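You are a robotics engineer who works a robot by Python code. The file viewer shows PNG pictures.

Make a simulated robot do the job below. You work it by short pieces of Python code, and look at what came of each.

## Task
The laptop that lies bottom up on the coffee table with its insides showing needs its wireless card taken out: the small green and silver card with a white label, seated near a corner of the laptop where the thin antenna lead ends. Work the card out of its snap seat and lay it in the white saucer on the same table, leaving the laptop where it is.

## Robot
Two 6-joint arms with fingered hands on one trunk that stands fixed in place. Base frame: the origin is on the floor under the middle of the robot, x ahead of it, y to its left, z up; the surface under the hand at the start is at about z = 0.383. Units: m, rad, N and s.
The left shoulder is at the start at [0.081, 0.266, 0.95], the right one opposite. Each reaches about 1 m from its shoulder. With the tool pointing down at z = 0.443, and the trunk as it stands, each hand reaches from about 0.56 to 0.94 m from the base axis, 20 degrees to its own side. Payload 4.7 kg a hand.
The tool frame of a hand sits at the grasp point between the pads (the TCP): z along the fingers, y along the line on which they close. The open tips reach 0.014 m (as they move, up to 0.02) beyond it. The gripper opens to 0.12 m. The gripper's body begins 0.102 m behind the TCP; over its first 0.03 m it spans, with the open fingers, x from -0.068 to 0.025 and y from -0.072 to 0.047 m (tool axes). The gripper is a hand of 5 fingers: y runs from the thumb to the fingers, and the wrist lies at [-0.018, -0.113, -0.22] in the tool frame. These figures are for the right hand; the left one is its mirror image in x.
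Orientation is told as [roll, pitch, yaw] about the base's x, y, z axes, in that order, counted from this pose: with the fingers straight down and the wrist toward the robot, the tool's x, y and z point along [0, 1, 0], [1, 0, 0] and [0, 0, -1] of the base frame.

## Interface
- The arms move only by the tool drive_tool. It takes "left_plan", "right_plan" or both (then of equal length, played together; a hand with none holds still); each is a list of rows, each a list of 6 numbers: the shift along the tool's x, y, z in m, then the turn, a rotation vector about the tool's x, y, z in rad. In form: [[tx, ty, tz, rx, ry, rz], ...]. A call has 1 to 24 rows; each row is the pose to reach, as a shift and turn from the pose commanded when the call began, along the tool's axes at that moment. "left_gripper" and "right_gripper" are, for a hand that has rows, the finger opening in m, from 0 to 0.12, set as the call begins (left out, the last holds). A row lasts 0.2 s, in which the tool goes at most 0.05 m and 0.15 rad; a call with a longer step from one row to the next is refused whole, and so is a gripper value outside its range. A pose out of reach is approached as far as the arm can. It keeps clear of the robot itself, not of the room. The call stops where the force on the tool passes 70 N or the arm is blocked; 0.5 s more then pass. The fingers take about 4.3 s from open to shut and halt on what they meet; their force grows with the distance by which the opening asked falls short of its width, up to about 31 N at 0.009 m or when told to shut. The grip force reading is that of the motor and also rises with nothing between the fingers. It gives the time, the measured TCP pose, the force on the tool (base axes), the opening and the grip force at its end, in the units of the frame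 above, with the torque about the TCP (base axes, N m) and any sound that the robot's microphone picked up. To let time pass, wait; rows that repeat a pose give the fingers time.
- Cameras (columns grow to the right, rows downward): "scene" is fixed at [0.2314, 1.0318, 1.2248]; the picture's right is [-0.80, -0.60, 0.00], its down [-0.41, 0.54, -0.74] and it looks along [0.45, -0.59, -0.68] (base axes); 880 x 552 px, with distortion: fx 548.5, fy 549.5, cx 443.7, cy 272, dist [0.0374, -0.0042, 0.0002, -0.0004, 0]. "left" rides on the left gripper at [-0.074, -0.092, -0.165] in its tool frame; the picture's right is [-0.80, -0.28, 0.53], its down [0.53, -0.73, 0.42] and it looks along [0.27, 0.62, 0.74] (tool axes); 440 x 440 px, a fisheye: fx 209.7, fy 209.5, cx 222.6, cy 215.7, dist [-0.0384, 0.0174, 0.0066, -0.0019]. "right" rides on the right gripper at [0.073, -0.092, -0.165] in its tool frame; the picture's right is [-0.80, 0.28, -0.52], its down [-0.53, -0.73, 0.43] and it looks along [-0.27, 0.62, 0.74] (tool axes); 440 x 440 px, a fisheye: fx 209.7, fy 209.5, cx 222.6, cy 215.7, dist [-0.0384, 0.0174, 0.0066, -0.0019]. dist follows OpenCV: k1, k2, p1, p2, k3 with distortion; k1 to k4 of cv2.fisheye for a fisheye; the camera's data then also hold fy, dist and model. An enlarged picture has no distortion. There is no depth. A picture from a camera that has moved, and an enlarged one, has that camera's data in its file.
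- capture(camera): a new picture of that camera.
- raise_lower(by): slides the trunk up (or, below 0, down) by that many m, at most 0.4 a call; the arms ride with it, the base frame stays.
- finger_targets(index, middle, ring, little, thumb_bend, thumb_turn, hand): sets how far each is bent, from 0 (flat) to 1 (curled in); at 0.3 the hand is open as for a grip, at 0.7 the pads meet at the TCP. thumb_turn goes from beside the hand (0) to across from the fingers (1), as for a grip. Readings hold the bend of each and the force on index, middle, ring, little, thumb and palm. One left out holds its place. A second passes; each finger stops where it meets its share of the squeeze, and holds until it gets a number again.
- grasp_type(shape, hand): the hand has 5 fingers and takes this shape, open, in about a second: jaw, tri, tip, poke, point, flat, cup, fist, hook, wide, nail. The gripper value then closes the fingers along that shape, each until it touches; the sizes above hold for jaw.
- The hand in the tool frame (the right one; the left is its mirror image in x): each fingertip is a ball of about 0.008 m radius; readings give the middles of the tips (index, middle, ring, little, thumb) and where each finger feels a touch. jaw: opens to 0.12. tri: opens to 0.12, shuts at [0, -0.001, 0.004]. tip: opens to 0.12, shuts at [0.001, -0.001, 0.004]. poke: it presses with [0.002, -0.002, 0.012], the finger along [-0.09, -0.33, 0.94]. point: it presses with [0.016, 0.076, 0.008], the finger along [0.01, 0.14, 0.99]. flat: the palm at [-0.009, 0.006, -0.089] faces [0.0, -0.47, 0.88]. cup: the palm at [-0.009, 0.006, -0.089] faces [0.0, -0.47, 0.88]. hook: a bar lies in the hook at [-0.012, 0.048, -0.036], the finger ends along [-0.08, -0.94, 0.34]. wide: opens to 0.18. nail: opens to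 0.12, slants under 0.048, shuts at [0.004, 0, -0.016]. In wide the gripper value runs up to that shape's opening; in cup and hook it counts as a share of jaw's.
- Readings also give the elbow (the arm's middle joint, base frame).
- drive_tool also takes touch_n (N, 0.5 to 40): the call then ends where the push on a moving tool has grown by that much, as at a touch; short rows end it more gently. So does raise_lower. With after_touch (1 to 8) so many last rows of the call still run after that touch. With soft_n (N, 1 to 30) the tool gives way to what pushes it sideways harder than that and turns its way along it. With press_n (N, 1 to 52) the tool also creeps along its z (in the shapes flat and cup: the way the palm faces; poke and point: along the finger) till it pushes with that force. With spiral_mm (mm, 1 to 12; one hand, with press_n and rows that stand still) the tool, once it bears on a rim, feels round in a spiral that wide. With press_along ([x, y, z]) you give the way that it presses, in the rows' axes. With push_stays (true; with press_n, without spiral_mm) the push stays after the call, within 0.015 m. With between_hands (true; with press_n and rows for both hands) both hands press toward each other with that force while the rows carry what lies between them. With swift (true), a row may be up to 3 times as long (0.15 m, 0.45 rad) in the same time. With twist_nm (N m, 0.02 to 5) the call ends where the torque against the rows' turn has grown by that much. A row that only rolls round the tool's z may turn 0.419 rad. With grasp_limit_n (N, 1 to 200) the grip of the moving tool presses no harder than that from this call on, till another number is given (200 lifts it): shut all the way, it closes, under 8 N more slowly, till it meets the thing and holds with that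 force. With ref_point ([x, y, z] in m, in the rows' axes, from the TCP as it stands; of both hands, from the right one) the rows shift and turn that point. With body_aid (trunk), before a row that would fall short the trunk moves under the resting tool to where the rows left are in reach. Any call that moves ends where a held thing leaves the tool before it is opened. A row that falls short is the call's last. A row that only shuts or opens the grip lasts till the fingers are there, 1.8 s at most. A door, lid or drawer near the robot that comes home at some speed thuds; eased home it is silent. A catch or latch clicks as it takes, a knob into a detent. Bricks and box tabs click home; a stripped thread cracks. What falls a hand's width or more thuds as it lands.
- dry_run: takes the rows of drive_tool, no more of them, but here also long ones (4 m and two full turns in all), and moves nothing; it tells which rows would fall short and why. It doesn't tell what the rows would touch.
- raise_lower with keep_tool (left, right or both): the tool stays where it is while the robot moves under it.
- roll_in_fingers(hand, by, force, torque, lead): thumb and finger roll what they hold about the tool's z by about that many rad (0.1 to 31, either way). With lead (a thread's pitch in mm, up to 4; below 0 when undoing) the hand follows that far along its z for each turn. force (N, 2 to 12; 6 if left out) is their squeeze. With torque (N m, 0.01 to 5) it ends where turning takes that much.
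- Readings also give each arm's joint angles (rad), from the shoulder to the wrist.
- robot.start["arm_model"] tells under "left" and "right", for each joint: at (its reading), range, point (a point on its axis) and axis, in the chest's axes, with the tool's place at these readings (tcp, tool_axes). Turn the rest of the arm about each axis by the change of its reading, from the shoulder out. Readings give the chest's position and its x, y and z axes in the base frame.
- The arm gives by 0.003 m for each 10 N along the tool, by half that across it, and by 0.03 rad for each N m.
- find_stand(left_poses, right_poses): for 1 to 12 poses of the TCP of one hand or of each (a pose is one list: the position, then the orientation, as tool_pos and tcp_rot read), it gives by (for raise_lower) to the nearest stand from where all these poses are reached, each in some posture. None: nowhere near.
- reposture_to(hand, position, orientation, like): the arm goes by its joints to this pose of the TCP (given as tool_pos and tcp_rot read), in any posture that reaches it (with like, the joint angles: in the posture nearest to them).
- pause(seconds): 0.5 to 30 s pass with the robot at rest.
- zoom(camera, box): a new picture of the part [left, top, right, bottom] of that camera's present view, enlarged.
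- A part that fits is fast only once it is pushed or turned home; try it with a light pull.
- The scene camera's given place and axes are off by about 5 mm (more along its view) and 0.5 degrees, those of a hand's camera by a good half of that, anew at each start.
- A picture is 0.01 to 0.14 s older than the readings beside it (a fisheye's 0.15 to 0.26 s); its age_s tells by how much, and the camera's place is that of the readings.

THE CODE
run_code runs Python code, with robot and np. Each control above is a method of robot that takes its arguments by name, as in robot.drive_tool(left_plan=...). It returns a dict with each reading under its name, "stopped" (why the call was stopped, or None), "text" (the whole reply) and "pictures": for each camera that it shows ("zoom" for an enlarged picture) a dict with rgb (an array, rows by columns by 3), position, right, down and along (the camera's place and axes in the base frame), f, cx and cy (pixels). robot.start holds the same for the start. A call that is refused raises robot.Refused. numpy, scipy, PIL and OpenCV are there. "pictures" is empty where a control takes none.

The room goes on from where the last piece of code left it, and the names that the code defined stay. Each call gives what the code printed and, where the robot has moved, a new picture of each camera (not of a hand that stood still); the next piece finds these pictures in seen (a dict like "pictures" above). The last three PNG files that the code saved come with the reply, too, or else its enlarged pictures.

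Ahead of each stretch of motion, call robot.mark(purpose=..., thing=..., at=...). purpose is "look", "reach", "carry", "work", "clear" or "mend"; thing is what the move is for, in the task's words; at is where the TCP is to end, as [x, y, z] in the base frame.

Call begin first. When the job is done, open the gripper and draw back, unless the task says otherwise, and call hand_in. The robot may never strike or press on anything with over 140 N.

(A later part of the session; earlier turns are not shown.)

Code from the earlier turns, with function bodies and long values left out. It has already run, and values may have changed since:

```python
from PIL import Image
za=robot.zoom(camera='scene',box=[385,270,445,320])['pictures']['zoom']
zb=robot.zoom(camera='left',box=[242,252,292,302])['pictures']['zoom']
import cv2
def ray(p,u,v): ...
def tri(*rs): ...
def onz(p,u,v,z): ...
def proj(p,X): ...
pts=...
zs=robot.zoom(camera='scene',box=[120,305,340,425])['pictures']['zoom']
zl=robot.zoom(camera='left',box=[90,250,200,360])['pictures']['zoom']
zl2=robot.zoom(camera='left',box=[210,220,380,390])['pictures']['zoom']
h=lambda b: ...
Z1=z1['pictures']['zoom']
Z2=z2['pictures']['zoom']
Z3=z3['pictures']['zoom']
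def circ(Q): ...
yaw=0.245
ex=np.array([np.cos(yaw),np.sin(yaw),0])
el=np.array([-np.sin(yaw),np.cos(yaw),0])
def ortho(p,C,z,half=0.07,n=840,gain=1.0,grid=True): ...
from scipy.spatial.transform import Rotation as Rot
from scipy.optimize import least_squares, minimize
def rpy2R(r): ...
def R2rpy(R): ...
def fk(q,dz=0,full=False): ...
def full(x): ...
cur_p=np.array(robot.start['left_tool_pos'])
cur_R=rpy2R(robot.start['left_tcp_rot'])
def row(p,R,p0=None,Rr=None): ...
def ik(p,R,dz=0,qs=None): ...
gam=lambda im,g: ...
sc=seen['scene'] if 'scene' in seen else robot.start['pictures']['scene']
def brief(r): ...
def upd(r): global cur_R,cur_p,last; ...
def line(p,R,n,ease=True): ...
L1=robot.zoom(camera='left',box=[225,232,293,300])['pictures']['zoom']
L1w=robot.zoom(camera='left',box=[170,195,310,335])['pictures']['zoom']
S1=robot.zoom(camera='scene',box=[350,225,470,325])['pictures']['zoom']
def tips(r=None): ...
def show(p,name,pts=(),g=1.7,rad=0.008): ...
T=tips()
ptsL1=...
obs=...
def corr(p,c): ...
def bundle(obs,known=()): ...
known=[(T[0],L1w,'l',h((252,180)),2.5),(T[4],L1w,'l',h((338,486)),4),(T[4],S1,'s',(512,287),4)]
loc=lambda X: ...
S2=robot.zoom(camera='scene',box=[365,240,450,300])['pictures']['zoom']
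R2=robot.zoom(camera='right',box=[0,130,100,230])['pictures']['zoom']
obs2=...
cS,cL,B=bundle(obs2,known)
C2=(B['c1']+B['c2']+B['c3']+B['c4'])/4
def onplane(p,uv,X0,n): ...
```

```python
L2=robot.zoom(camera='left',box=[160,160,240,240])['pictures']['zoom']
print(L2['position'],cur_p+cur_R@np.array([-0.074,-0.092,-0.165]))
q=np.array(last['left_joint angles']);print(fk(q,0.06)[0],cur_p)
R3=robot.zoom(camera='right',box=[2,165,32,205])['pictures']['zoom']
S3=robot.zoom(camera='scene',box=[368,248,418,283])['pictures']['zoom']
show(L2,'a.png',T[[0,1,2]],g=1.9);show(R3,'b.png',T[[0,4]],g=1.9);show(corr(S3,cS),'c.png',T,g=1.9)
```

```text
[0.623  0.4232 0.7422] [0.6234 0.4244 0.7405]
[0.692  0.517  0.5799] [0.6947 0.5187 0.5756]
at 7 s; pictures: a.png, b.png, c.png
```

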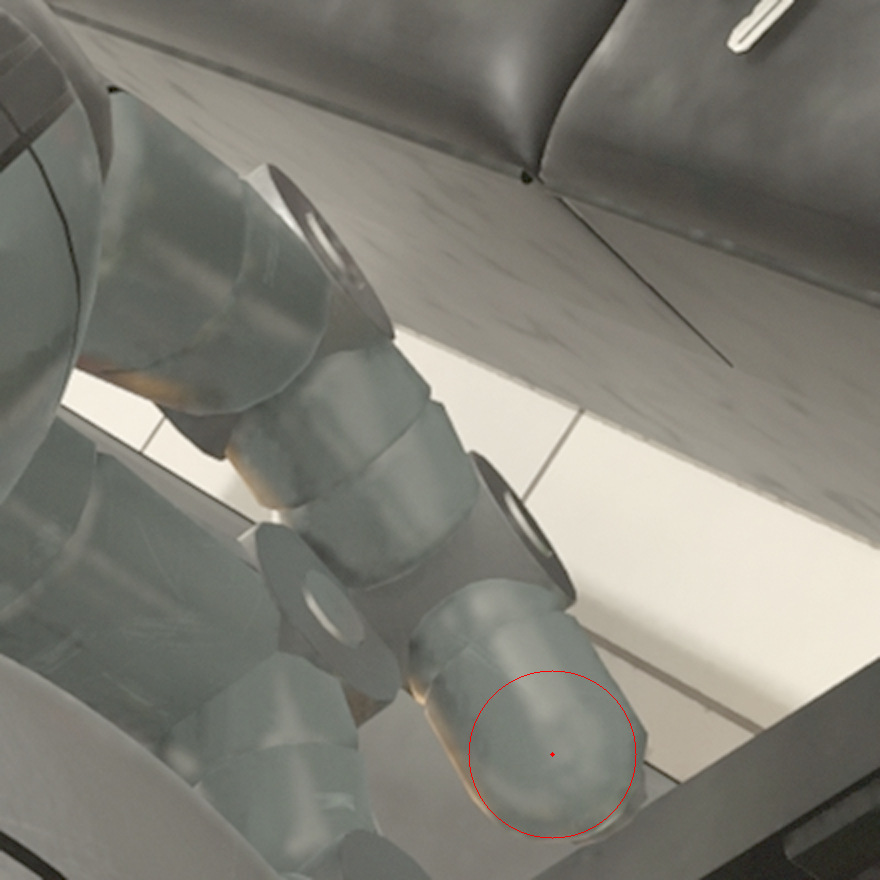

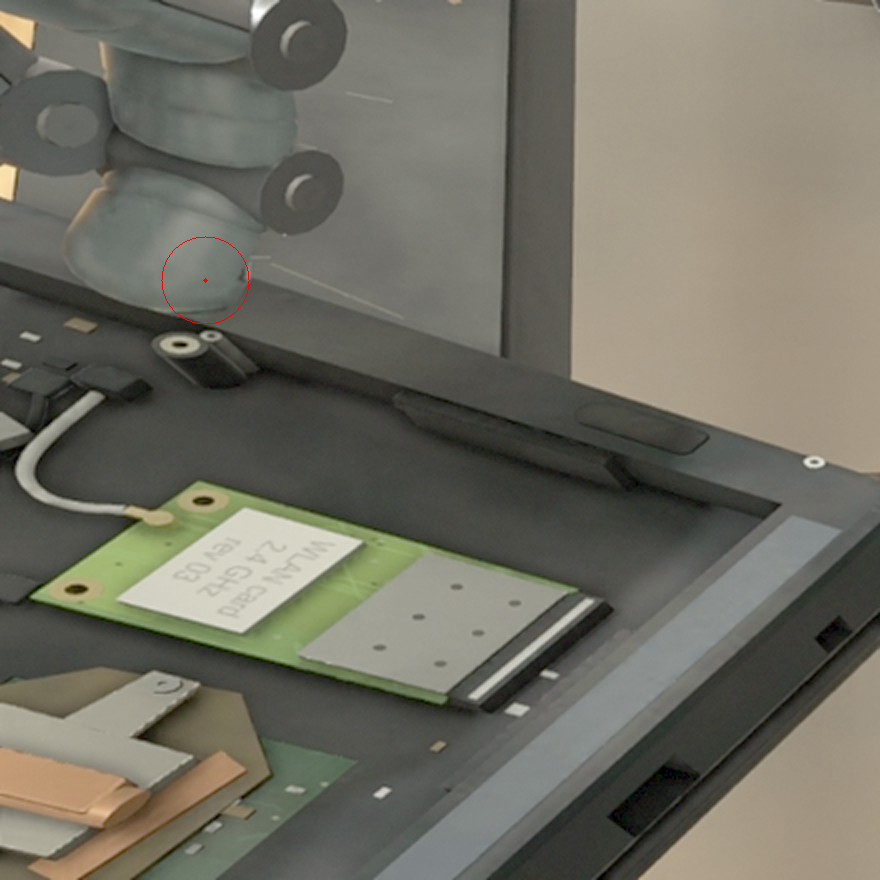

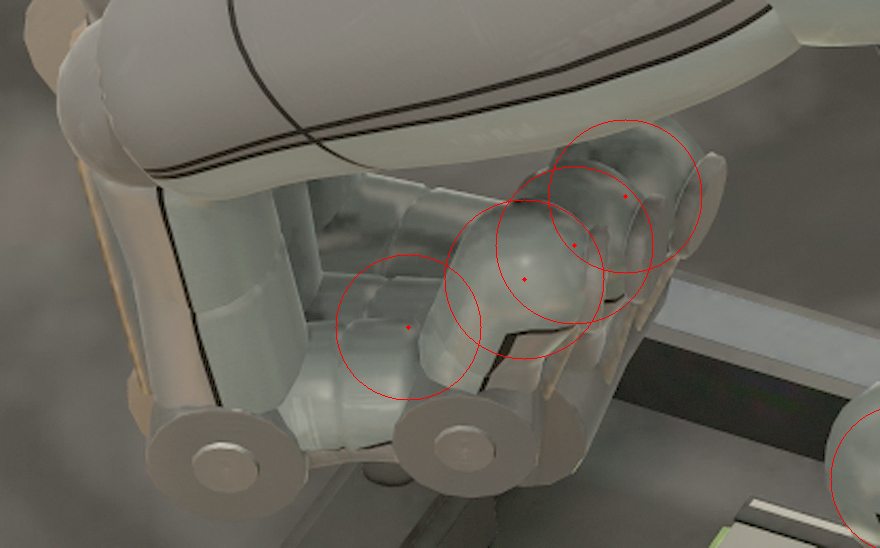

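```python
ptsR={'holeL':(203,501),'holeR':(76,589),'c1':(197,481),'c2':(31,596),'c3':(444,698),'c4':(581,588),'d1':(514,603),'d4':(457,587),'d3':(440,664),'d6':(379,648),'lab1':(362,541),'lab2':(241,632),'lab3':(118,600),'lab4':(244,507),'screw':(168,683),'pcb':(357,762),'smd':(382,792),'smd2':(437,746),'post':(180,344),'rimscrew':(814,462),'cin':(781,504),'pipeL':(247,768)}
obs3=obs2+[(k,R3,'r',h(v),.7) for k,v in ptsR.items()]
obs3+=[('dip',R3,'r',h((308,194)),1),('dip',L2,'l',h((530,525)),1.2),('pip',R3,'r',h((304,41)),1),('pip',L2,'l',h((338,251)),1.2),('mpip',R3,'r',h((72,125)),1.2),('mpip',L2,'l',h((336,606)),1.2)]
known3=[(T[0],L2,'l',h((552,750)),5),(T[4],L1w,'l',h((338,486)),4),(T[4],S2,'s',(583,342),6),(T[3],S3,'s',(527,275),8),(T[0],R3,'r',h((155,255)),6)]
def bundle(obs,known=()):
    names=sorted({o[0] for o in obs})
    X0=np.array([tri(*[ray(o[1],*o[3]) for o in obs if o[0]==n])[0] for n in names])
    def res(x):
        cs={'s':x[:6],'l':x[6:12],'r':x[12:18]};X=x[18:].reshape(-1,3);r=[x[:6]/[.005,.005,.008,.009,.009,.009],x[6:12]/[.003,.003,.004,.005,.005,.005],x[12:18]/[.003,.003,.004,.005,.005,.005]]
        cache={}
        for k,p,c,uv,s in obs:
            if id(p) not in cache: cache[id(p)]=corr(p,cs[c])
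            r.append((proj(cache[id(p)],X[names.index(k)])-uv)/s/1.5)
        for Xk,p,c,uv,s in known: r.append((proj(corr(p,cs[c]),Xk)-uv)/s)
        return np.concatenate(r)
    s=least_squares(res,np.r_[np.zeros(18),X0.ravel()],x_scale=0.003,loss='soft_l1',f_scale=2)
    cov=np.linalg.inv(s.jac.T@s.jac);sd=np.sqrt(np.diag(cov))
    print('rms',np.sqrt(np.mean(s.fun**2)),s.x[:18].reshape(3,6),sd[18:21],s.fun[-2*len(known):] if known else '')
    return s.x[:6],s.x[6:12],s.x[12:18],dict(zip(names,s.x[18:].reshape(-1,3)))
def prune(o):
    from collections import Counter
    n=Counter(x[0] for x in o);return [x for x in o if n[x[0]]>1]
for oo in (obs3,prune([o for o in obs3 if not any(o[1] is z for z in (zb,zl,Z2,zl2))])):
    cS,cL,cR,B=bundle(oo,known3)
    C2=(B['c1']+B['c2']+B['c3']+B['c4'])/4;print(C2)
    print({k:loc(B[k]).tolist() for k in B})
    print('tips',loc(T[0]),loc(T[4]))
```

```text
rms 0.849491972464502 [[ 0.0005  0.0016  0.01    0.0032  0.0033 -0.0048]
 [-0.0005  0.0011  0.0118 -0.0046  0.0006  0.005 ]
 [-0.001  -0.      0.0034 -0.002   0.0026 -0.0036]] [0.0006 0.0007 0.001 ] [-0.4434 -0.8979  0.0905  1.3524 -0.492   1.3276 -0.0422  0.1744  0.3977
  0.1649]
[0.6968 0.5037 0.5339]
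{'blk1': [-35.1, 14.9, 0.4], 'blk2': [-36.6, -8.3, 0.4], 'c1': [15.1, 25.4, -0.1], 'c2': [-14.7, 25.5, -0.1], 'c3': [-15.0, -25.4, 0.3], 'c4': [14.7, -25.5, -0.1], 'cin': [42.0, -42.6, 9.0], 'cu1': [-41.9, 27.1, 3.5], 'cu2': [-44.4, -7.6, 3.6], 'd1': [7.7, -21.5, 1.7], 'd3': [-8.2, -21.4, 1.8], 'd4': [7.9, -13.5, 1.5], 'd6': [-8.1, -13.4, 1.7], 'dip': [50.6, 5.4, 61.6], 'holeL': [11.5, 22.3, 0.0], 'holeR': [-11.3, 22.5, 0.1], 'knot': [179.4, 327.3, -22.0], 'lab1': [11.8, 1.6, 1.2], 'lab2': [-12.0, 1.6, 1.6], 'lab3': [-11.8, 16.7, 1.3], 'lab4': [11.9, 16.8, 1.4], 'label': [55.2, 236.0, 8.0], 'label2': [28.3, 236.4, 8.1], 'lapscrew': [48.7, 275.6, 8.0], 'mpip': [41.3, 18.5, 76.6], 'p': [-151.2, -36.2, 6.7], 'pcb': [-29.4, -22.0, -2.7], 'pip': [65.0, 2.5, 88.5], 'pipeL': [-33.6, -9.2, -1.9], 'plug': [5.1, 22.4, 2.1], 'post': [38.3, 39.1, 7.2], 'post2': [-75.8, -36.0, 7.2], 'rimscrew': [54.1, -40.8, 9.1], 'sc': [-175.5, -40.0, 8.4], 'sc2': [-177.1, 144.1, 8.6], 'screw': [-24.9, 2.5, 1.2], 'smd': [-34.2, -28.7, -1.6], 'smd2': [-23.0, -28.9, -1.5], 'sock1': [12.7, -29.0, 1.8], 'sock2': [-13.4, -28.9, 2.2]}
tips [31.8 12.6 56.9] [-28.2  13.7  57.7]
rms 0.8632616868491203 [[ 0.0012  0.0017  0.0007  0.0027  0.0028 -0.0005]
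 [-0.0001  0.0021  0.0106  0.0005 -0.002   0.0038]
 [ 0.0026  0.0011  0.0014 -0.0008  0.0028 -0.003 ]] [0.0007 0.0007 0.001 ] [-0.1772 -1.0345  0.0807  0.8734 -0.4562  0.8445  0.3808  0.0082  0.3556
  0.2921]
[0.697  0.5041 0.533 ]
{'blk1': [-35.4, 15.0, 0.2], 'blk2': [-36.9, -8.4, 0.2], 'c1': [15.2, 25.7, -0.0], 'c2': [-14.8, 25.8, -0.2], 'c3': [-15.2, -25.6, 0.2], 'c4': [14.8, -25.9, -0.0], 'cin': [42.2, -43.0, 9.2], 'cu1': [-42.2, 27.4, 3.3], 'cu2': [-44.8, -7.7, 3.3], 'd1': [7.7, -21.8, 1.8], 'd3': [-8.4, -21.6, 1.8], 'd4': [7.9, -13.7, 1.6], 'd6': [-8.3, -13.6, 1.7], 'dip': [51.0, 5.6, 62.0], 'holeL': [11.6, 22.5, 0.0], 'holeR': [-11.4, 22.8, 0.0], 'lab1': [12.0, 1.7, 1.3], 'lab2': [-12.1, 1.6, 1.5], 'lab3': [-11.9, 16.9, 1.2], 'lab4': [12.0, 16.9, 1.5], 'mpip': [41.6, 18.9, 77.0], 'pcb': [-29.7, -22.2, -2.9], 'pip': [65.5, 2.7, 89.1], 'pipeL': [-34.1, -9.7, -2.7], 'plug': [5.1, 22.5, 2.2], 'post': [38.7, 39.4, 7.4], 'rimscrew': [54.4, -41.2, 9.5], 'screw': [-25.1, 2.5, 1.2], 'smd': [-34.6, -29.0, -1.8], 'smd2': [-23.3, -29.2, -1.7], 'sock1': [12.8, -29.4, 1.8], 'sock2': [-13.6, -29.2, 2.1]}
tips [31.5 12.3 57.8] [-28.5  13.4  58.6]
at 7 s; pictures: none, as the robot has not moved
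```

```python
R4=robot.zoom(camera='right',box=[0,190,24,222])['pictures']['zoom']
L3=robot.zoom(camera='left',box=[205,262,255,312])['pictures']['zoom']
S4=robot.zoom(camera='scene',box=[395,268,450,310])['pictures']['zoom']
show(corr(R4,cR),'a.png',T[[4]],g=1.9);show(corr(L3,cL),'b.png',T[[4]],g=2.2);show(corr(S4,cS),'c.png',T[[4]],g=2.2)
```

```text
at 7 s; pictures: a.png, b.png, c.png
```

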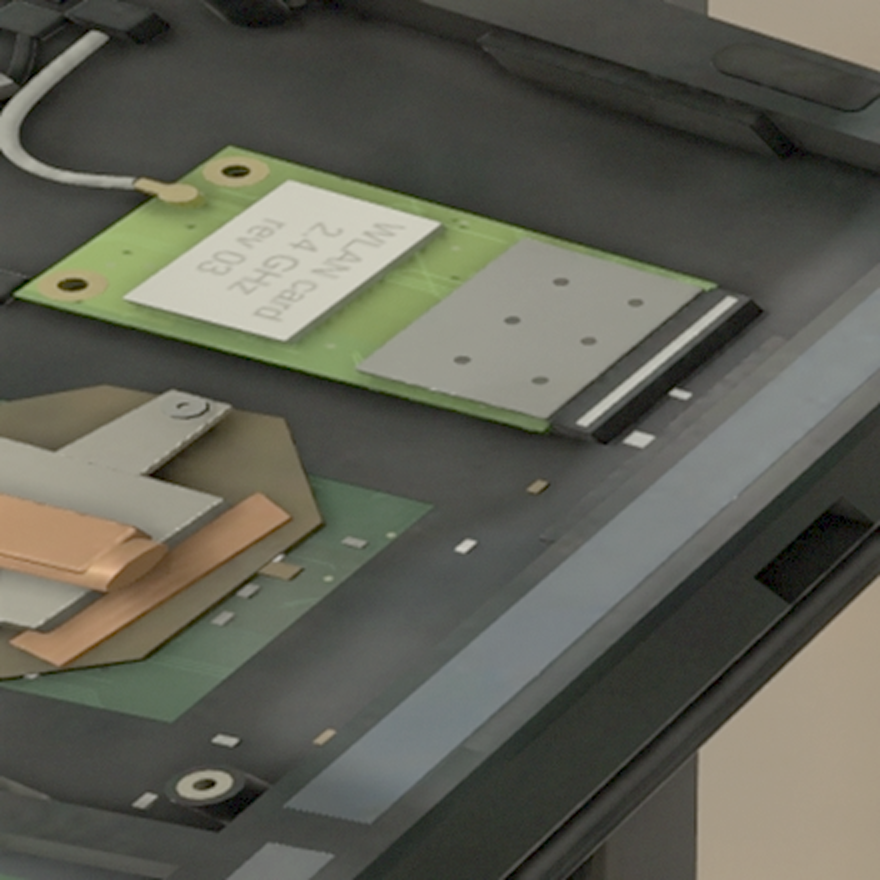

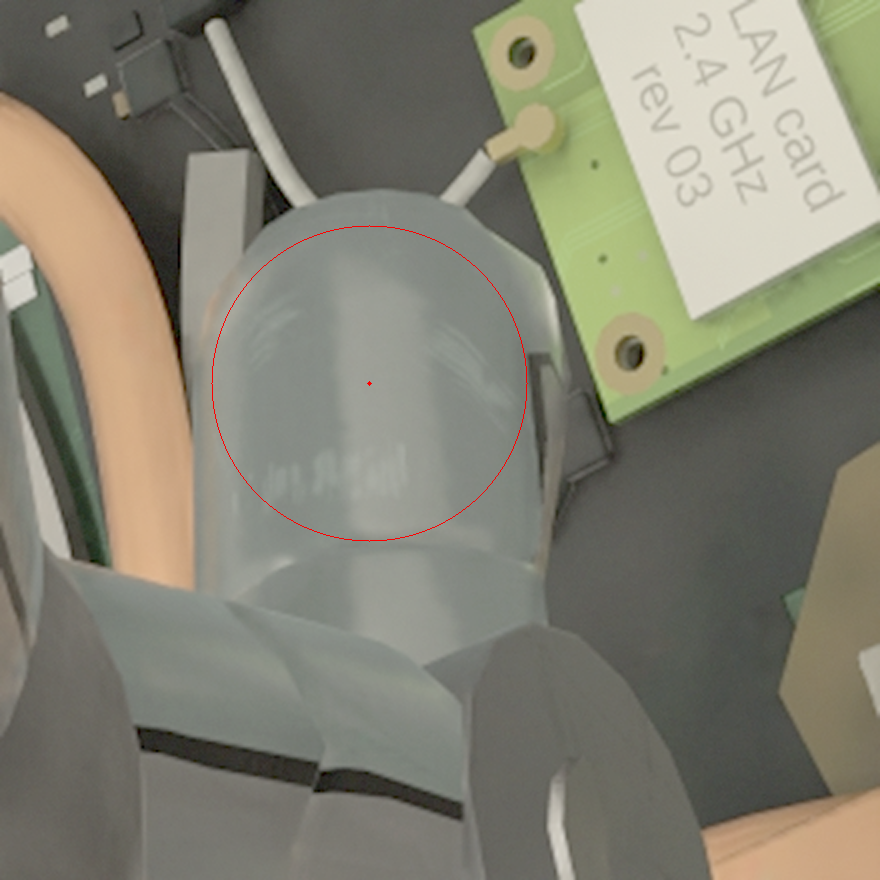

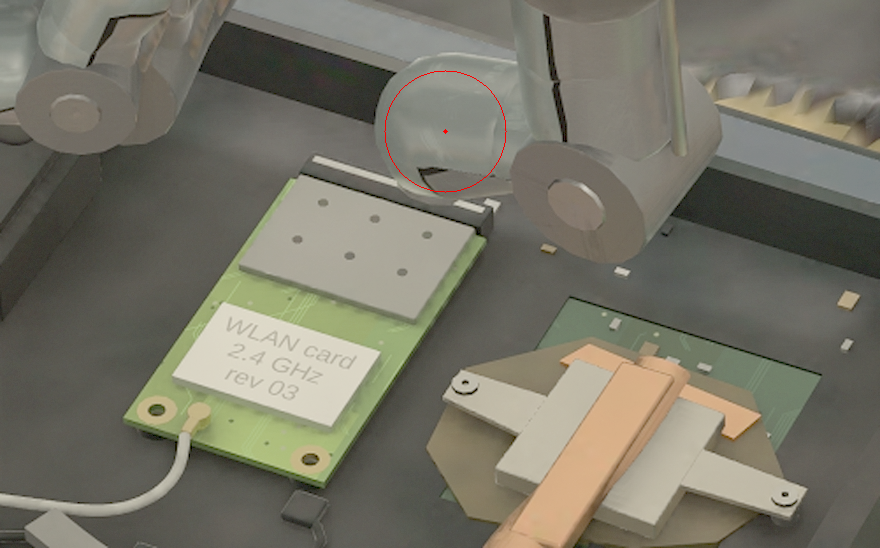

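```python
def vert(p,uv,X):
    o,d=ray(p,*uv);t=((X-o)[:2]@d[:2])/(d[:2]@d[:2]);return o+t*d
print('wall base',loc(vert(corr(Z1,cS),(357,109),B['cin'])))
print('wall base L',loc(vert(corr(L1w,cL),h((594,112)),B['cin'])))
Xs=onz(corr(R4,cR),*h((749,298)),C2[2]+0.0017);print(loc(Xs),'socket base',loc(vert(corr(R4,cR),h((763,311)),Xs)))
dn=(sc['position']-B['holeL'])*[1,1,0];dn/=np.linalg.norm(dn)
print('standoff base',loc(vert(corr(S4,cS),(154,438),B['holeL']+0.0025*dn)))
print('post base',loc(vert(corr(za,cS),(89,369),B['post']+0.003*dn)))
print('rib',loc(tri(ray(corr(L1,cL),*h((80,57))),ray(corr(R3,cR),*h((403,392))),ray(corr(za,cS),134,198))[0]))
print('rib front',loc(tri(ray(corr(L1,cL),*h((84,79))),ray(corr(R3,cR),*h((392,404))),ray(corr(za,cS),150,203))[0]))
print('oct',loc(tri(ray(corr(L1,cL),*h((373,703))),ray(corr(R3,cR),*h((103,668))),ray(corr(za,cS),512,353))[0]))
```

```text
wall base [ 42.8 -42.7  -2.4]
wall base L [ 42.1 -41.7  -0.8]
[ 13.3 -30.8   1.7] socket base [ 13.3 -30.8  -2.3]
standoff base [11.  25.  -2.6]
post base [37.2 42.  -2.6]
rib [42.9 13.   7.3]
rib front [40.  13.   7.3]
oct [-24.   12.5  -2. ]
at 7 s; pictures: none, as the robot has not moved
```

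```python
tgt=C2+0.0185*el;tgt[2]=0.568
robot.mark(purpose='reach',thing='wireless card',at=[float(x) for x in tgt])
r=robot.grasp_type(shape='tip',hand='left');upd(r);brief(r)
r=robot.drive_tool(left_plan=line(tgt,rpy2R([0,0,yaw]),15 if r['left_gripper_width']>0.08 else 5),left_gripper=0.036);upd(r);brief(r)
T=tips();print(tgt,loc(T[0]),loc(T[4]))
def views(g=1.9):
    global Lz,Rz,Sz
    T=tips();M=(T[0]+T[4])/2
    out=[]
    for cam,w,hh,c,n in (('left',55,55,cL,'a.png'),('right',17,22,cR,'b.png'),('scene',40,26,cS,'c.png')):
        pic=robot.capture(camera=cam)['pictures'][cam];uv=proj(pic,M);H,W=pic['rgb'].shape[:2]
        z=robot.zoom(camera=cam,box=[max(0,int(uv[0]-w)),max(0,int(uv[1]-hh)),min(W,int(uv[0]+w)),min(H,int(uv[1]+hh))])['pictures']['zoom']
        show(corr(z,c),n,T[[0,4]],g=g);out.append(z)
    Lz,Rz,Sz=out
views()
```

```text
stopped None
time_s 7.5
left_tool_pos [0.6946, 0.5188, 0.5757]
left_tcp_rot [0.001, 0.0, 0.245]
left_contact_force [-1.0, -0.1, -0.3]
left_ft_torque [0.0, 0.0, 0.0]
left_gripper_width 0.1087
left_grip_force 0.1
left_finger forces [0.1, 0.0, 0.0, 0.0, 0.0, 0.0]
left_fingertips [[-0.0004, 0.0679, 0.0028], [0.0102, -0.004, -0.0561], [0.029, -0.008, -0.0659], [0.0434, -0.01, -0.0736], [-0.0009, -0.0675, 0.0035]]
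left_elbow [0.2622, 0.5171, 0.7119]
chest position [0.0049, 0.0024, 1.007]
stopped None
time_s 12.5
left_tool_pos [0.6916, 0.5221, 0.5668]
left_tcp_rot [0.001, 0.0, 0.245]
left_contact_force [0.9, 0.1, -1.4]
left_ft_torque [-0.01, -0.04, 0.02]
left_gripper_width 0.0342
left_grip_force 0.0
left_finger forces [0.1, 0.0, 0.0, 0.0, 0.0, 0.0]
left_fingertips [[-0.0003, 0.0259, 0.0046], [0.0096, -0.0056, -0.0564], [0.0303, -0.0079, -0.0659], [0.0434, -0.01, -0.0736], [-0.0001, -0.0266, 0.0047]]
left_elbow [0.2573, 0.5192, 0.7138]
chest position [0.0049, 0.0024, 1.007]
[0.6925 0.5221 0.568 ] [25.  18.4 29.2] [-27.5  18.6  29.1]
at 13 s; pictures: scene, left, a.png, b.png, c.png
```

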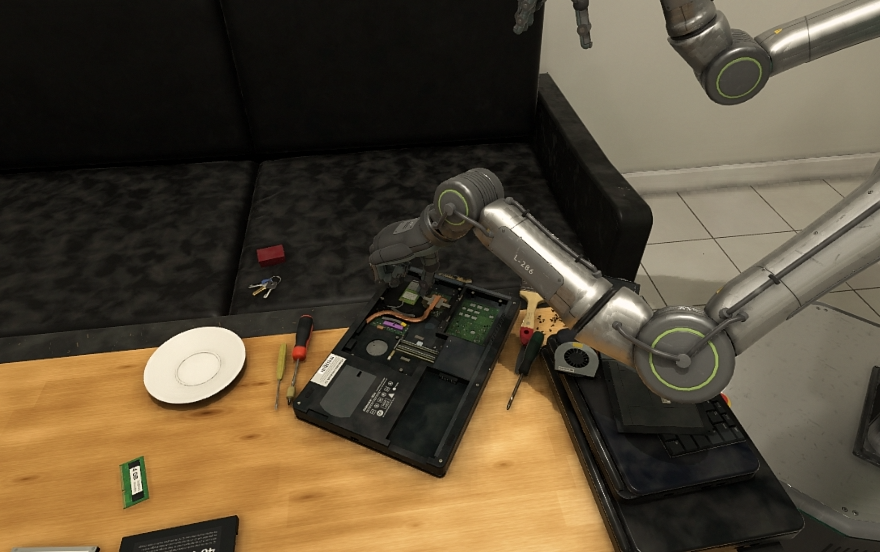

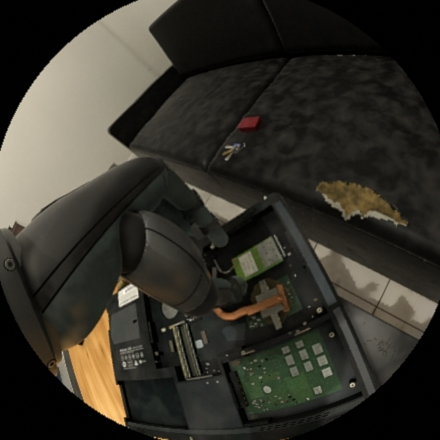

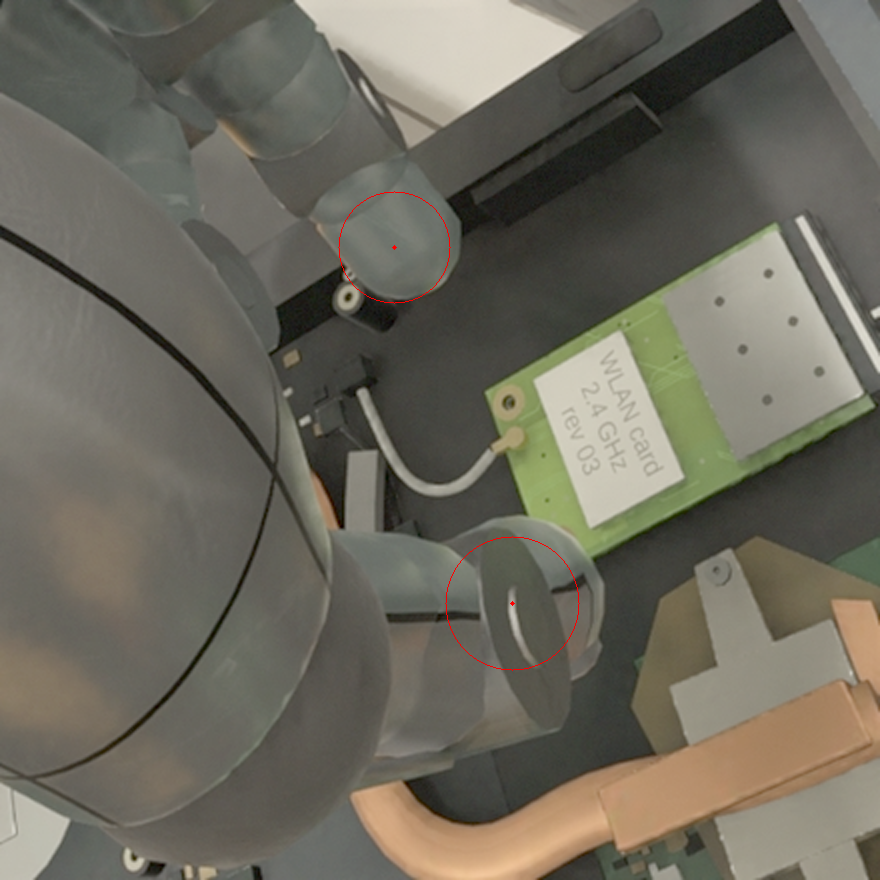

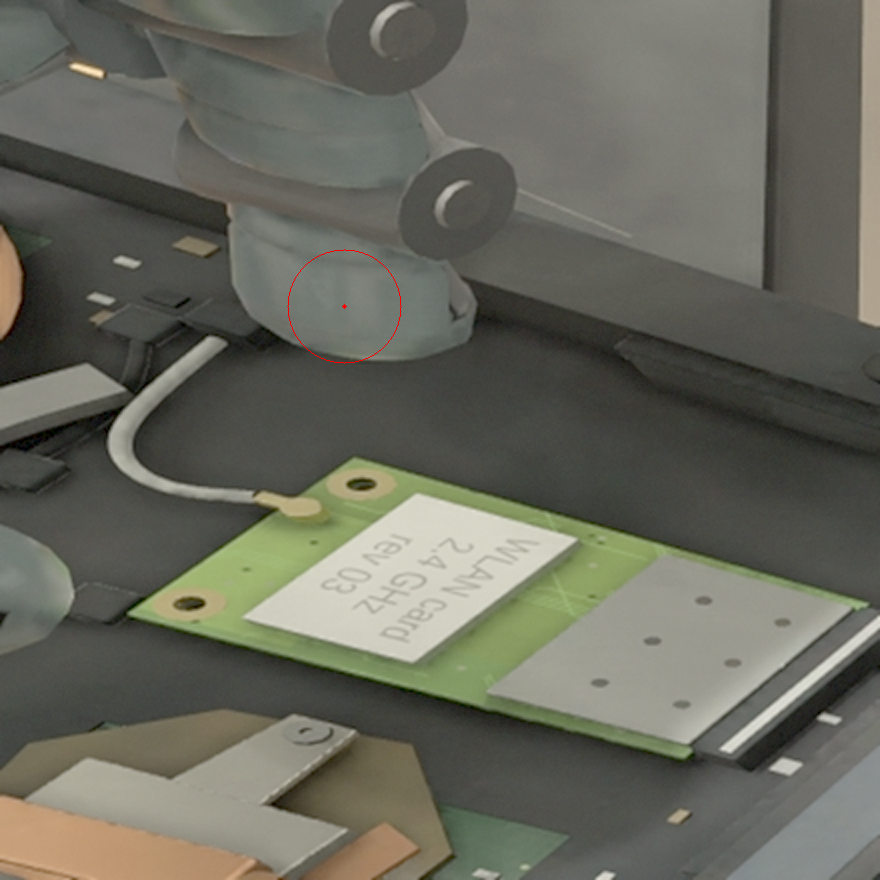

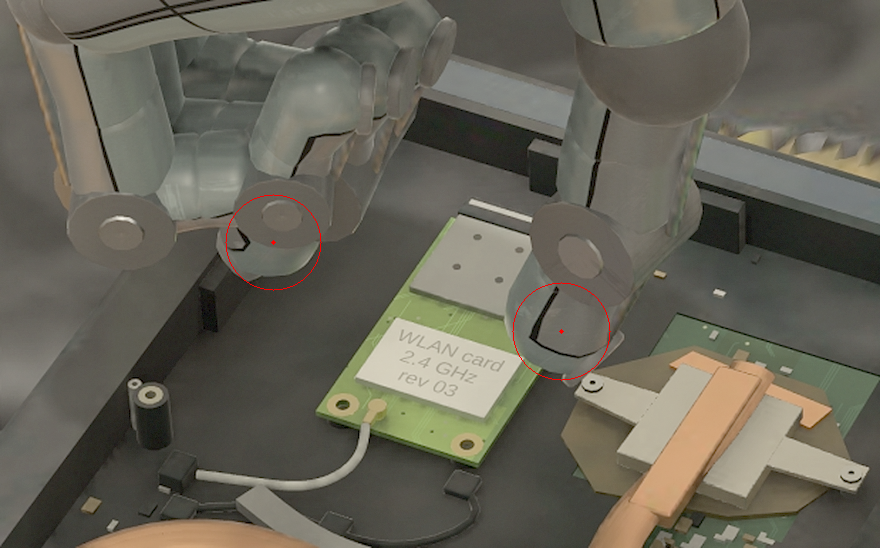

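```python
print('dip',loc(tri(ray(corr(Rz,cR),*h((464,206))),ray(corr(Lz,cL),*h((373,101))))[0]),loc(T[0]))
for w in (0.009,0.011):
  print('thumb knuckle',w,loc(onplane(corr(Lz,cL),h((525,628)),T[4]-w*el,el)),loc(onplane(corr(Sz,cS),(581,256),T[4]+w*el,el)),loc(T[4]))
for k,uv in {'holeL':(508,402),'d1':(768,273),'d6':(767,400)}.items():
    print(k,loc(onz(corr(Lz,cL),*h(uv),B[k][2])),loc(B[k]))
print('index tip',loc(tri(ray(corr(Rz,cR),*h((352,293))),ray(corr(Lz,cL),*h((402,243))),ray(corr(Sz,cS),270,233))[0]))
print('thumb tip',loc(tri(ray(corr(Lz,cL),*h((522,596))),ray(corr(Sz,cS),560,320))[0]))
```

```text
dip [37.4  8.3 44.2] [25.  18.4 29.2]
thumb knuckle 0.009 [-37.7   9.6  48.4] [-36.   27.6  57. ] [-27.5  18.6  29.1]
thumb knuckle 0.011 [-39.3   7.6  53. ] [-36.9  29.6  59.1] [-27.5  18.6  29.1]
holeL [10.4 21.7  0. ] [11.6 22.5  0. ]
d1 [  6.5 -22.2   1.8] [  7.7 -21.8   1.8]
d6 [ -9.4 -14.1   1.7] [ -8.3 -13.6   1.7]
index tip [25.7 17.5 29.9]
thumb tip [-27.1  17.   29.6]
at 13 s; pictures: none, as the robot has not moved
```

```python
tgt=cur_p+np.array([0,0,-0.0215])
robot.mark(purpose='reach',thing='wireless card',at=[float(x) for x in tgt])
zs_=[0.005,0.010,0.014,0.017,0.0185,0.0195,0.0205,0.0215,0.0225,0.0235,0.0245,0.0255,0.0265]
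r=robot.drive_tool(left_plan=[[0,0,z,0,0,0] for z in zs_],touch_n=2.5);upd(r);print(r['text'])
T=tips();print(loc(T[0]),loc(T[4]))
views()
```

```text
time_s: 15.8
left_tool_pos: [0.6922, 0.522, 0.5425]
left_tcp_rot: [0.001, 0.0, 0.245]
left_contact_force: [-0.4, -0.3, 0.9]
left_ft_torque: [0.02, -0.02, 0.02]
left_gripper_width: 0.0377
left_grip_force: 0.0
left_shape: tip
left_bend: [0.58, 0.93, 0.95, 0.96, 0.57, 1.0]
left_finger forces: [1.5, 0.0, 0.1, 0.0, 0.1, 0.0]
left_fingertips: [[-0.0003, 0.0259, 0.0046], [0.0096, -0.0056, -0.0564], [0.0303, -0.0079, -0.0659], [0.0434, -0.01, -0.0736], [0.0008, -0.0284, 0.0028]]
left_touch: [[-0.0031, 0.0279, 0.0147], -, -, -, -]
left_joint angles: [0.368, 0.637, 0.0, 1.48, 0.447, -1.227, 0.307]
left_elbow: [0.2514, 0.509, 0.703]
right_tool_pos: [0.7041, 0.071, 0.8549]
right_tcp_rot: [-0.002, -0.001, 0.001]
right_contact_force: [-0.4, 0.1, -0.1]
right_ft_torque: [-0.01, -0.01, 0.01]
right_gripper_width: 0.1194
right_grip_force: 0.1
right_shape: jaw
right_bend: [0.3, 0.3, 0.3, 0.3, 0.3, 0.97]
right_finger forces: [0.0, 0.1, 0.1, 0.0, 0.0, 0.0]
right_fingertips: [[0.0066, 0.0683, 0.0043], [-0.0125, 0.0682, 0.0042], [-0.0324, 0.0695, 0.0], [-0.0507, 0.0666, -0.022], [0.0001, -0.069, 0.0032]]
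right_joint angles: [1.107, -0.342, 0.0, 1.534, -0.375, -1.96, 0.309]
right_elbow: [0.4101, -0.0559, 0.8245]
left joints allow a turn about the tool's z of: [1.571, -2.269]
trunk travel left (down, up): [-0.484, 0.456]
chest position: [0.0047, 0.0023, 1.0069]
chest axes: [[1.0, 0.0, -0.0043], [0.0, 1.0, -0.0023], [0.0043, 0.0023, 1.0]]
stopped in row 13 (left hand): the force on the tool changed by as much as was asked; the commanded pose now lies on the row's line, as far along as the tool got
[25.6 18.2  4.9] [-28.7  19.3   6.7]
at 16 s; pictures: scene, left, a.png, b.png, c.png
```

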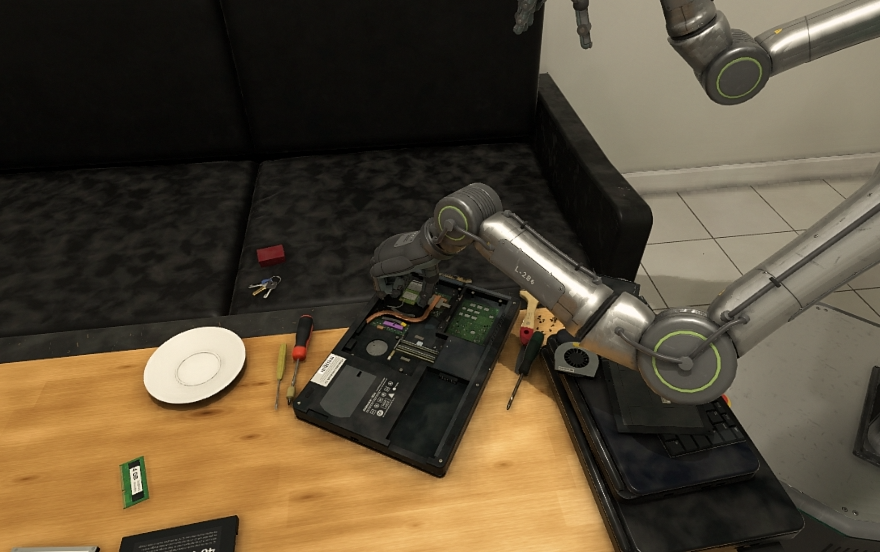

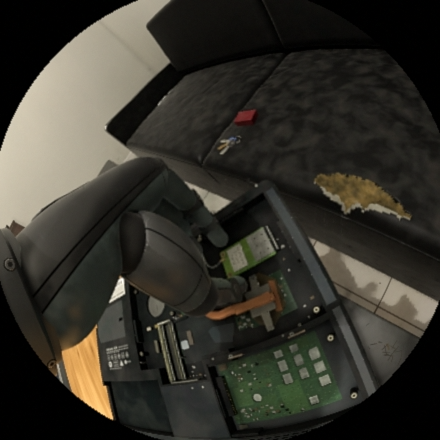

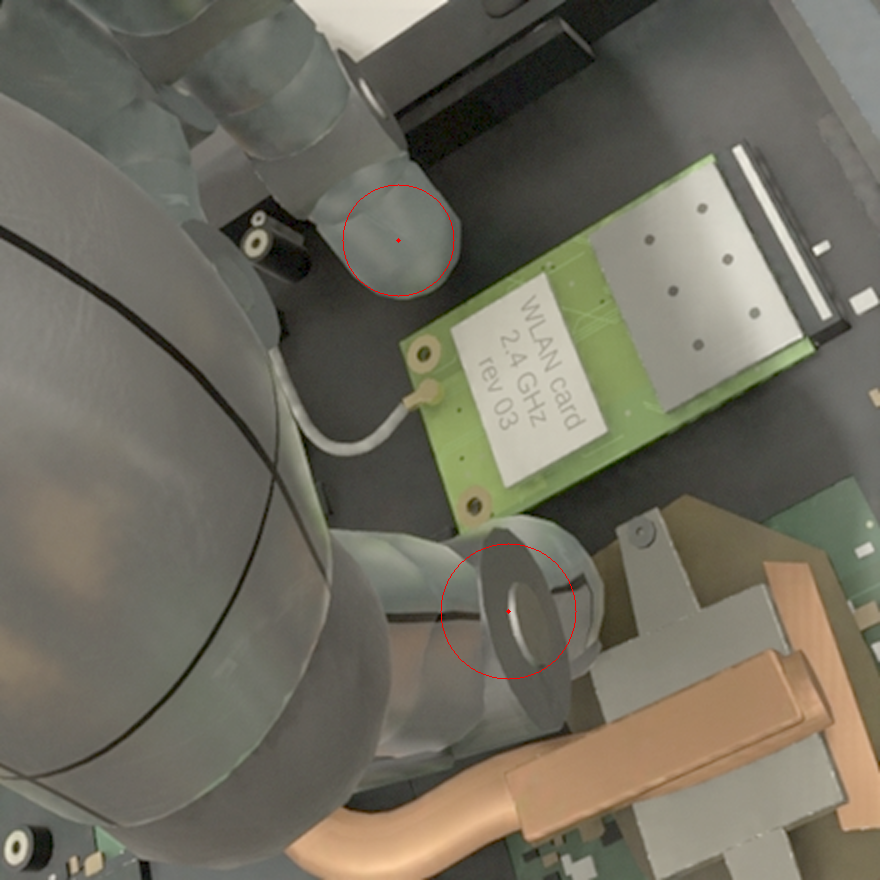

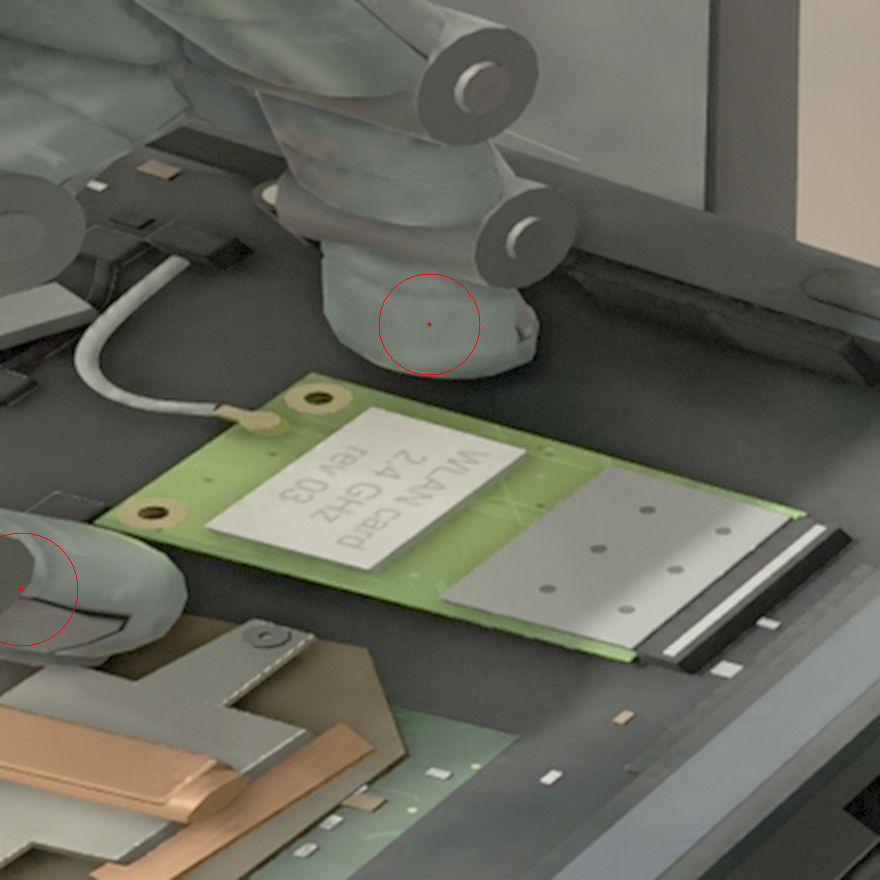

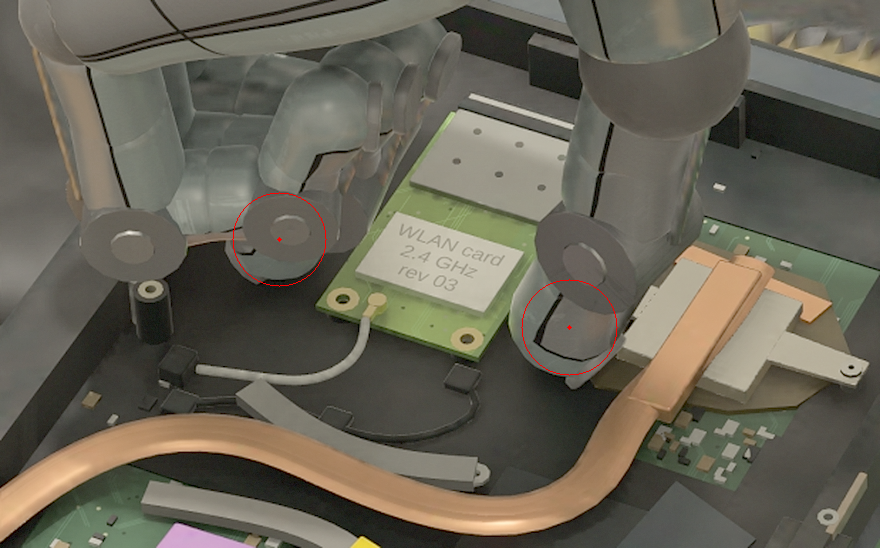

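```python
def brief(r):
    for k in ('stopped','time_s','left_tool_pos','left_tcp_rot','left_contact_force','left_ft_torque','left_gripper_width','left_grip_force','left_finger forces','left_touch','left_elbow'):
        if k in r: print(k,r[k])
    print('tips',r['left_fingertips'][0],r['left_fingertips'][4])
    for l in r['text'].split('\n'):
        if not l.startswith(('left_','right_','time_s','chest','trunk travel','left joints')): print('  >',l)
robot.mark(purpose='reach',thing='wireless card',at=[float(x) for x in cur_p])
r=robot.drive_tool(left_plan=[[0]*6]*3,press_n=3);upd(r);brief(r)
r=robot.drive_tool(left_plan=[[0]*6]*6,left_gripper=0.0,grasp_limit_n=12,press_n=3);upd(r);brief(r)
T=tips();print(loc(T[0]),loc(T[4]))
views()
```

```text
stopped None
time_s 17.1
left_tool_pos [0.6924, 0.522, 0.5427]
left_tcp_rot [0.001, -0.005, 0.244]
left_contact_force [-0.7, -0.2, 5.4]
left_ft_torque [0.0, -0.09, 0.01]
left_gripper_width 0.036
left_grip_force 0.1
left_finger forces [4.4, 0.1, 0.1, 0.0, 0.8, 0.0]
left_touch [[-0.0026, 0.0298, 0.0157], None, None, None, [-0.0038, -0.0351, 0.0105]]
left_elbow [0.2514, 0.509, 0.703]
tips [-0.0003, 0.0277, 0.0048] [0.0008, -0.0284, 0.0028]
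stopped None
time_s 19.5
left_tool_pos [0.6947, 0.5214, 0.546]
left_tcp_rot [0.001, -0.005, 0.244]
left_contact_force [1.5, 0.4, 2.5]
left_ft_torque [0.0, 0.0, -0.02]
left_gripper_width 0.0126
left_grip_force 11.0
left_finger forces [8.7, 0.0, 0.1, 0.0, 5.7, 0.1]
left_touch [[0.0006, 0.0141, 0.0123], None, None, None, [0.0007, -0.0153, 0.0129]]
left_elbow [0.2541, 0.508, 0.703]
tips [-0.0015, 0.0129, 0.0042] [-0.0001, -0.0126, 0.0033]
[14.9 15.8  8.9] [-10.6  17.2   9.6]
at 20 s; pictures: scene, left, a.png, b.png, c.png
```

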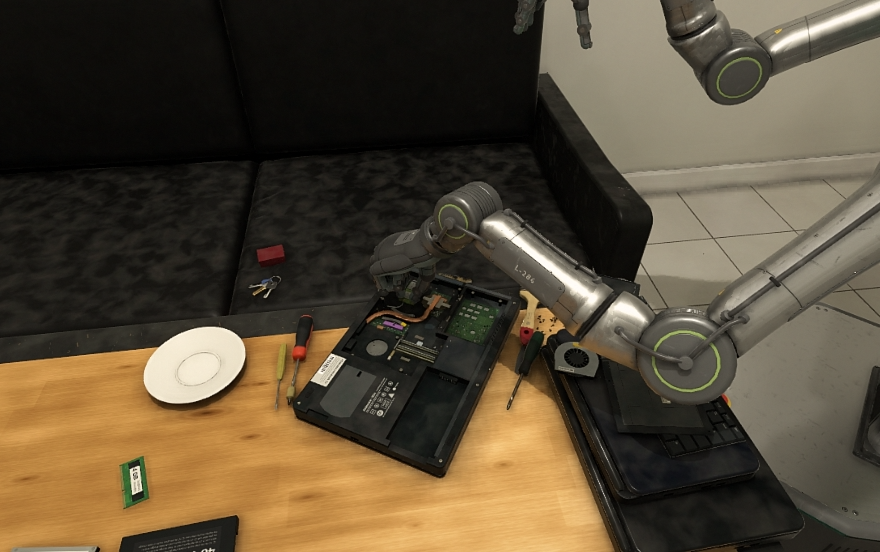

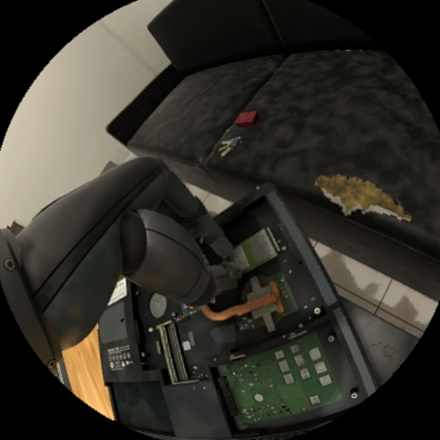

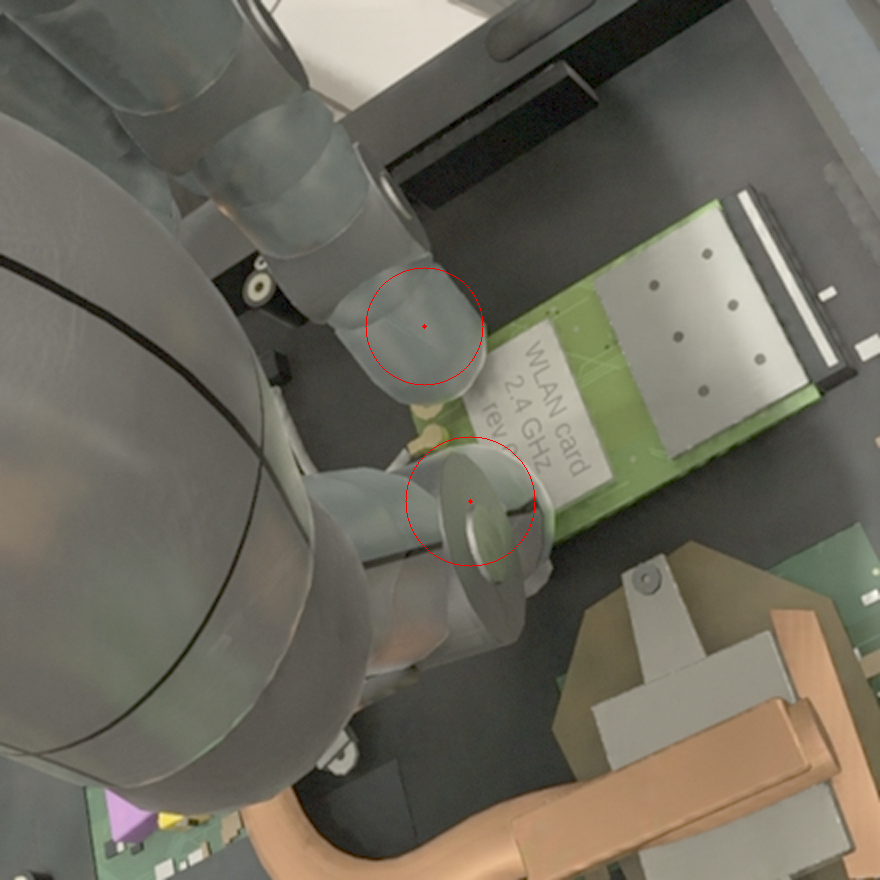

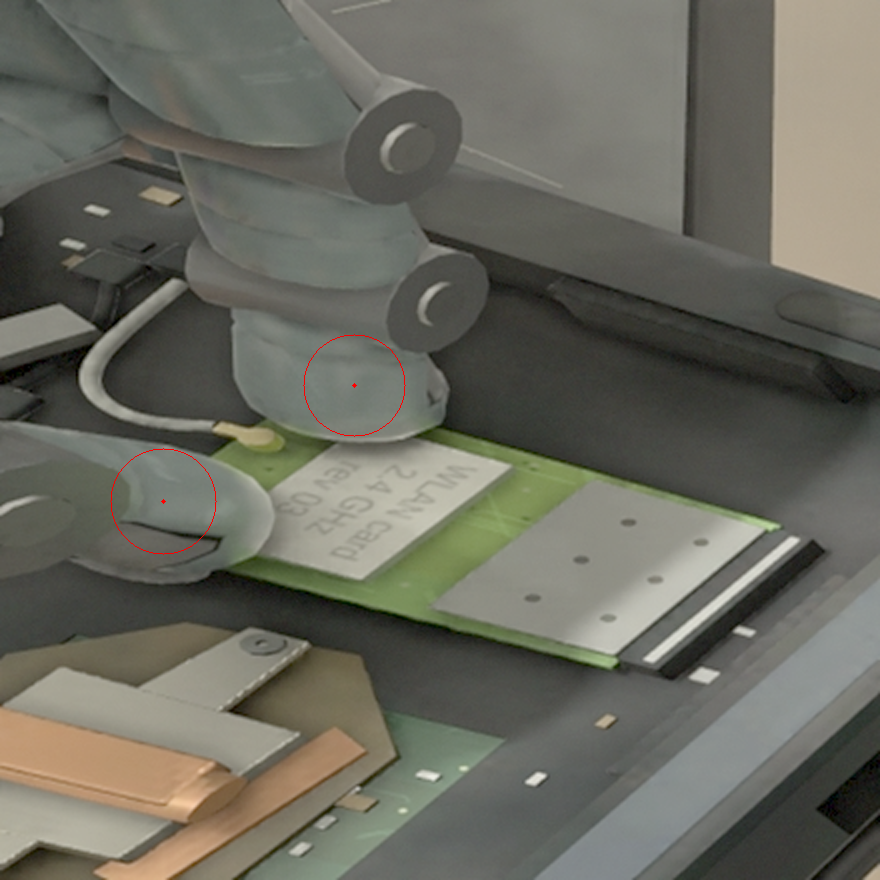

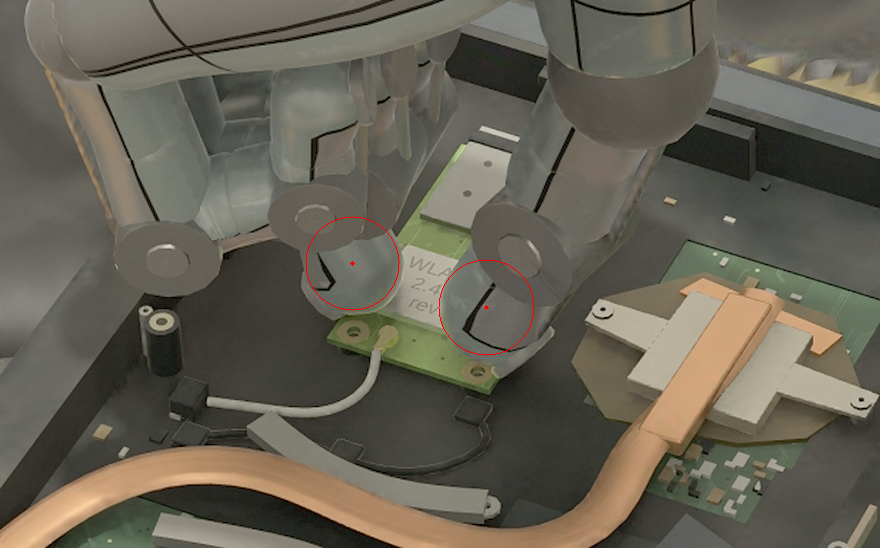

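```python
robot.mark(purpose='work',thing='wireless card',at=[float(x) for x in cur_p+[0,0,0.004]])
r=robot.drive_tool(left_plan=[[0,0,-0.0008*k,0,0,0] for k in range(1,6)]);upd(r);brief(r)
T=tips();print(loc(T[0]),loc(T[4]))
views()
```

```text
stopped None
time_s 20.7
left_tool_pos [0.6942, 0.5212, 0.5463]
left_tcp_rot [0.001, -0.005, 0.244]
left_contact_force [4.0, 1.0, -2.0]
left_ft_torque [0.01, -0.09, 0.01]
left_gripper_width 0.0124
left_grip_force 11.6
left_finger forces [11.3, 0.0, 0.0, 0.0, 6.2, 0.0]
left_touch [[-0.0001, 0.0126, 0.0125], None, None, None, [-0.0003, -0.0153, 0.0133]]
left_elbow [0.2564, 0.5098, 0.7028]
tips [-0.0013, 0.0131, 0.0051] [-0.0001, -0.0126, 0.0033]
[14.5 15.9  8.3] [-11.2  17.2   9.9]
at 21 s; pictures: scene, a.png, b.png, c.png
```

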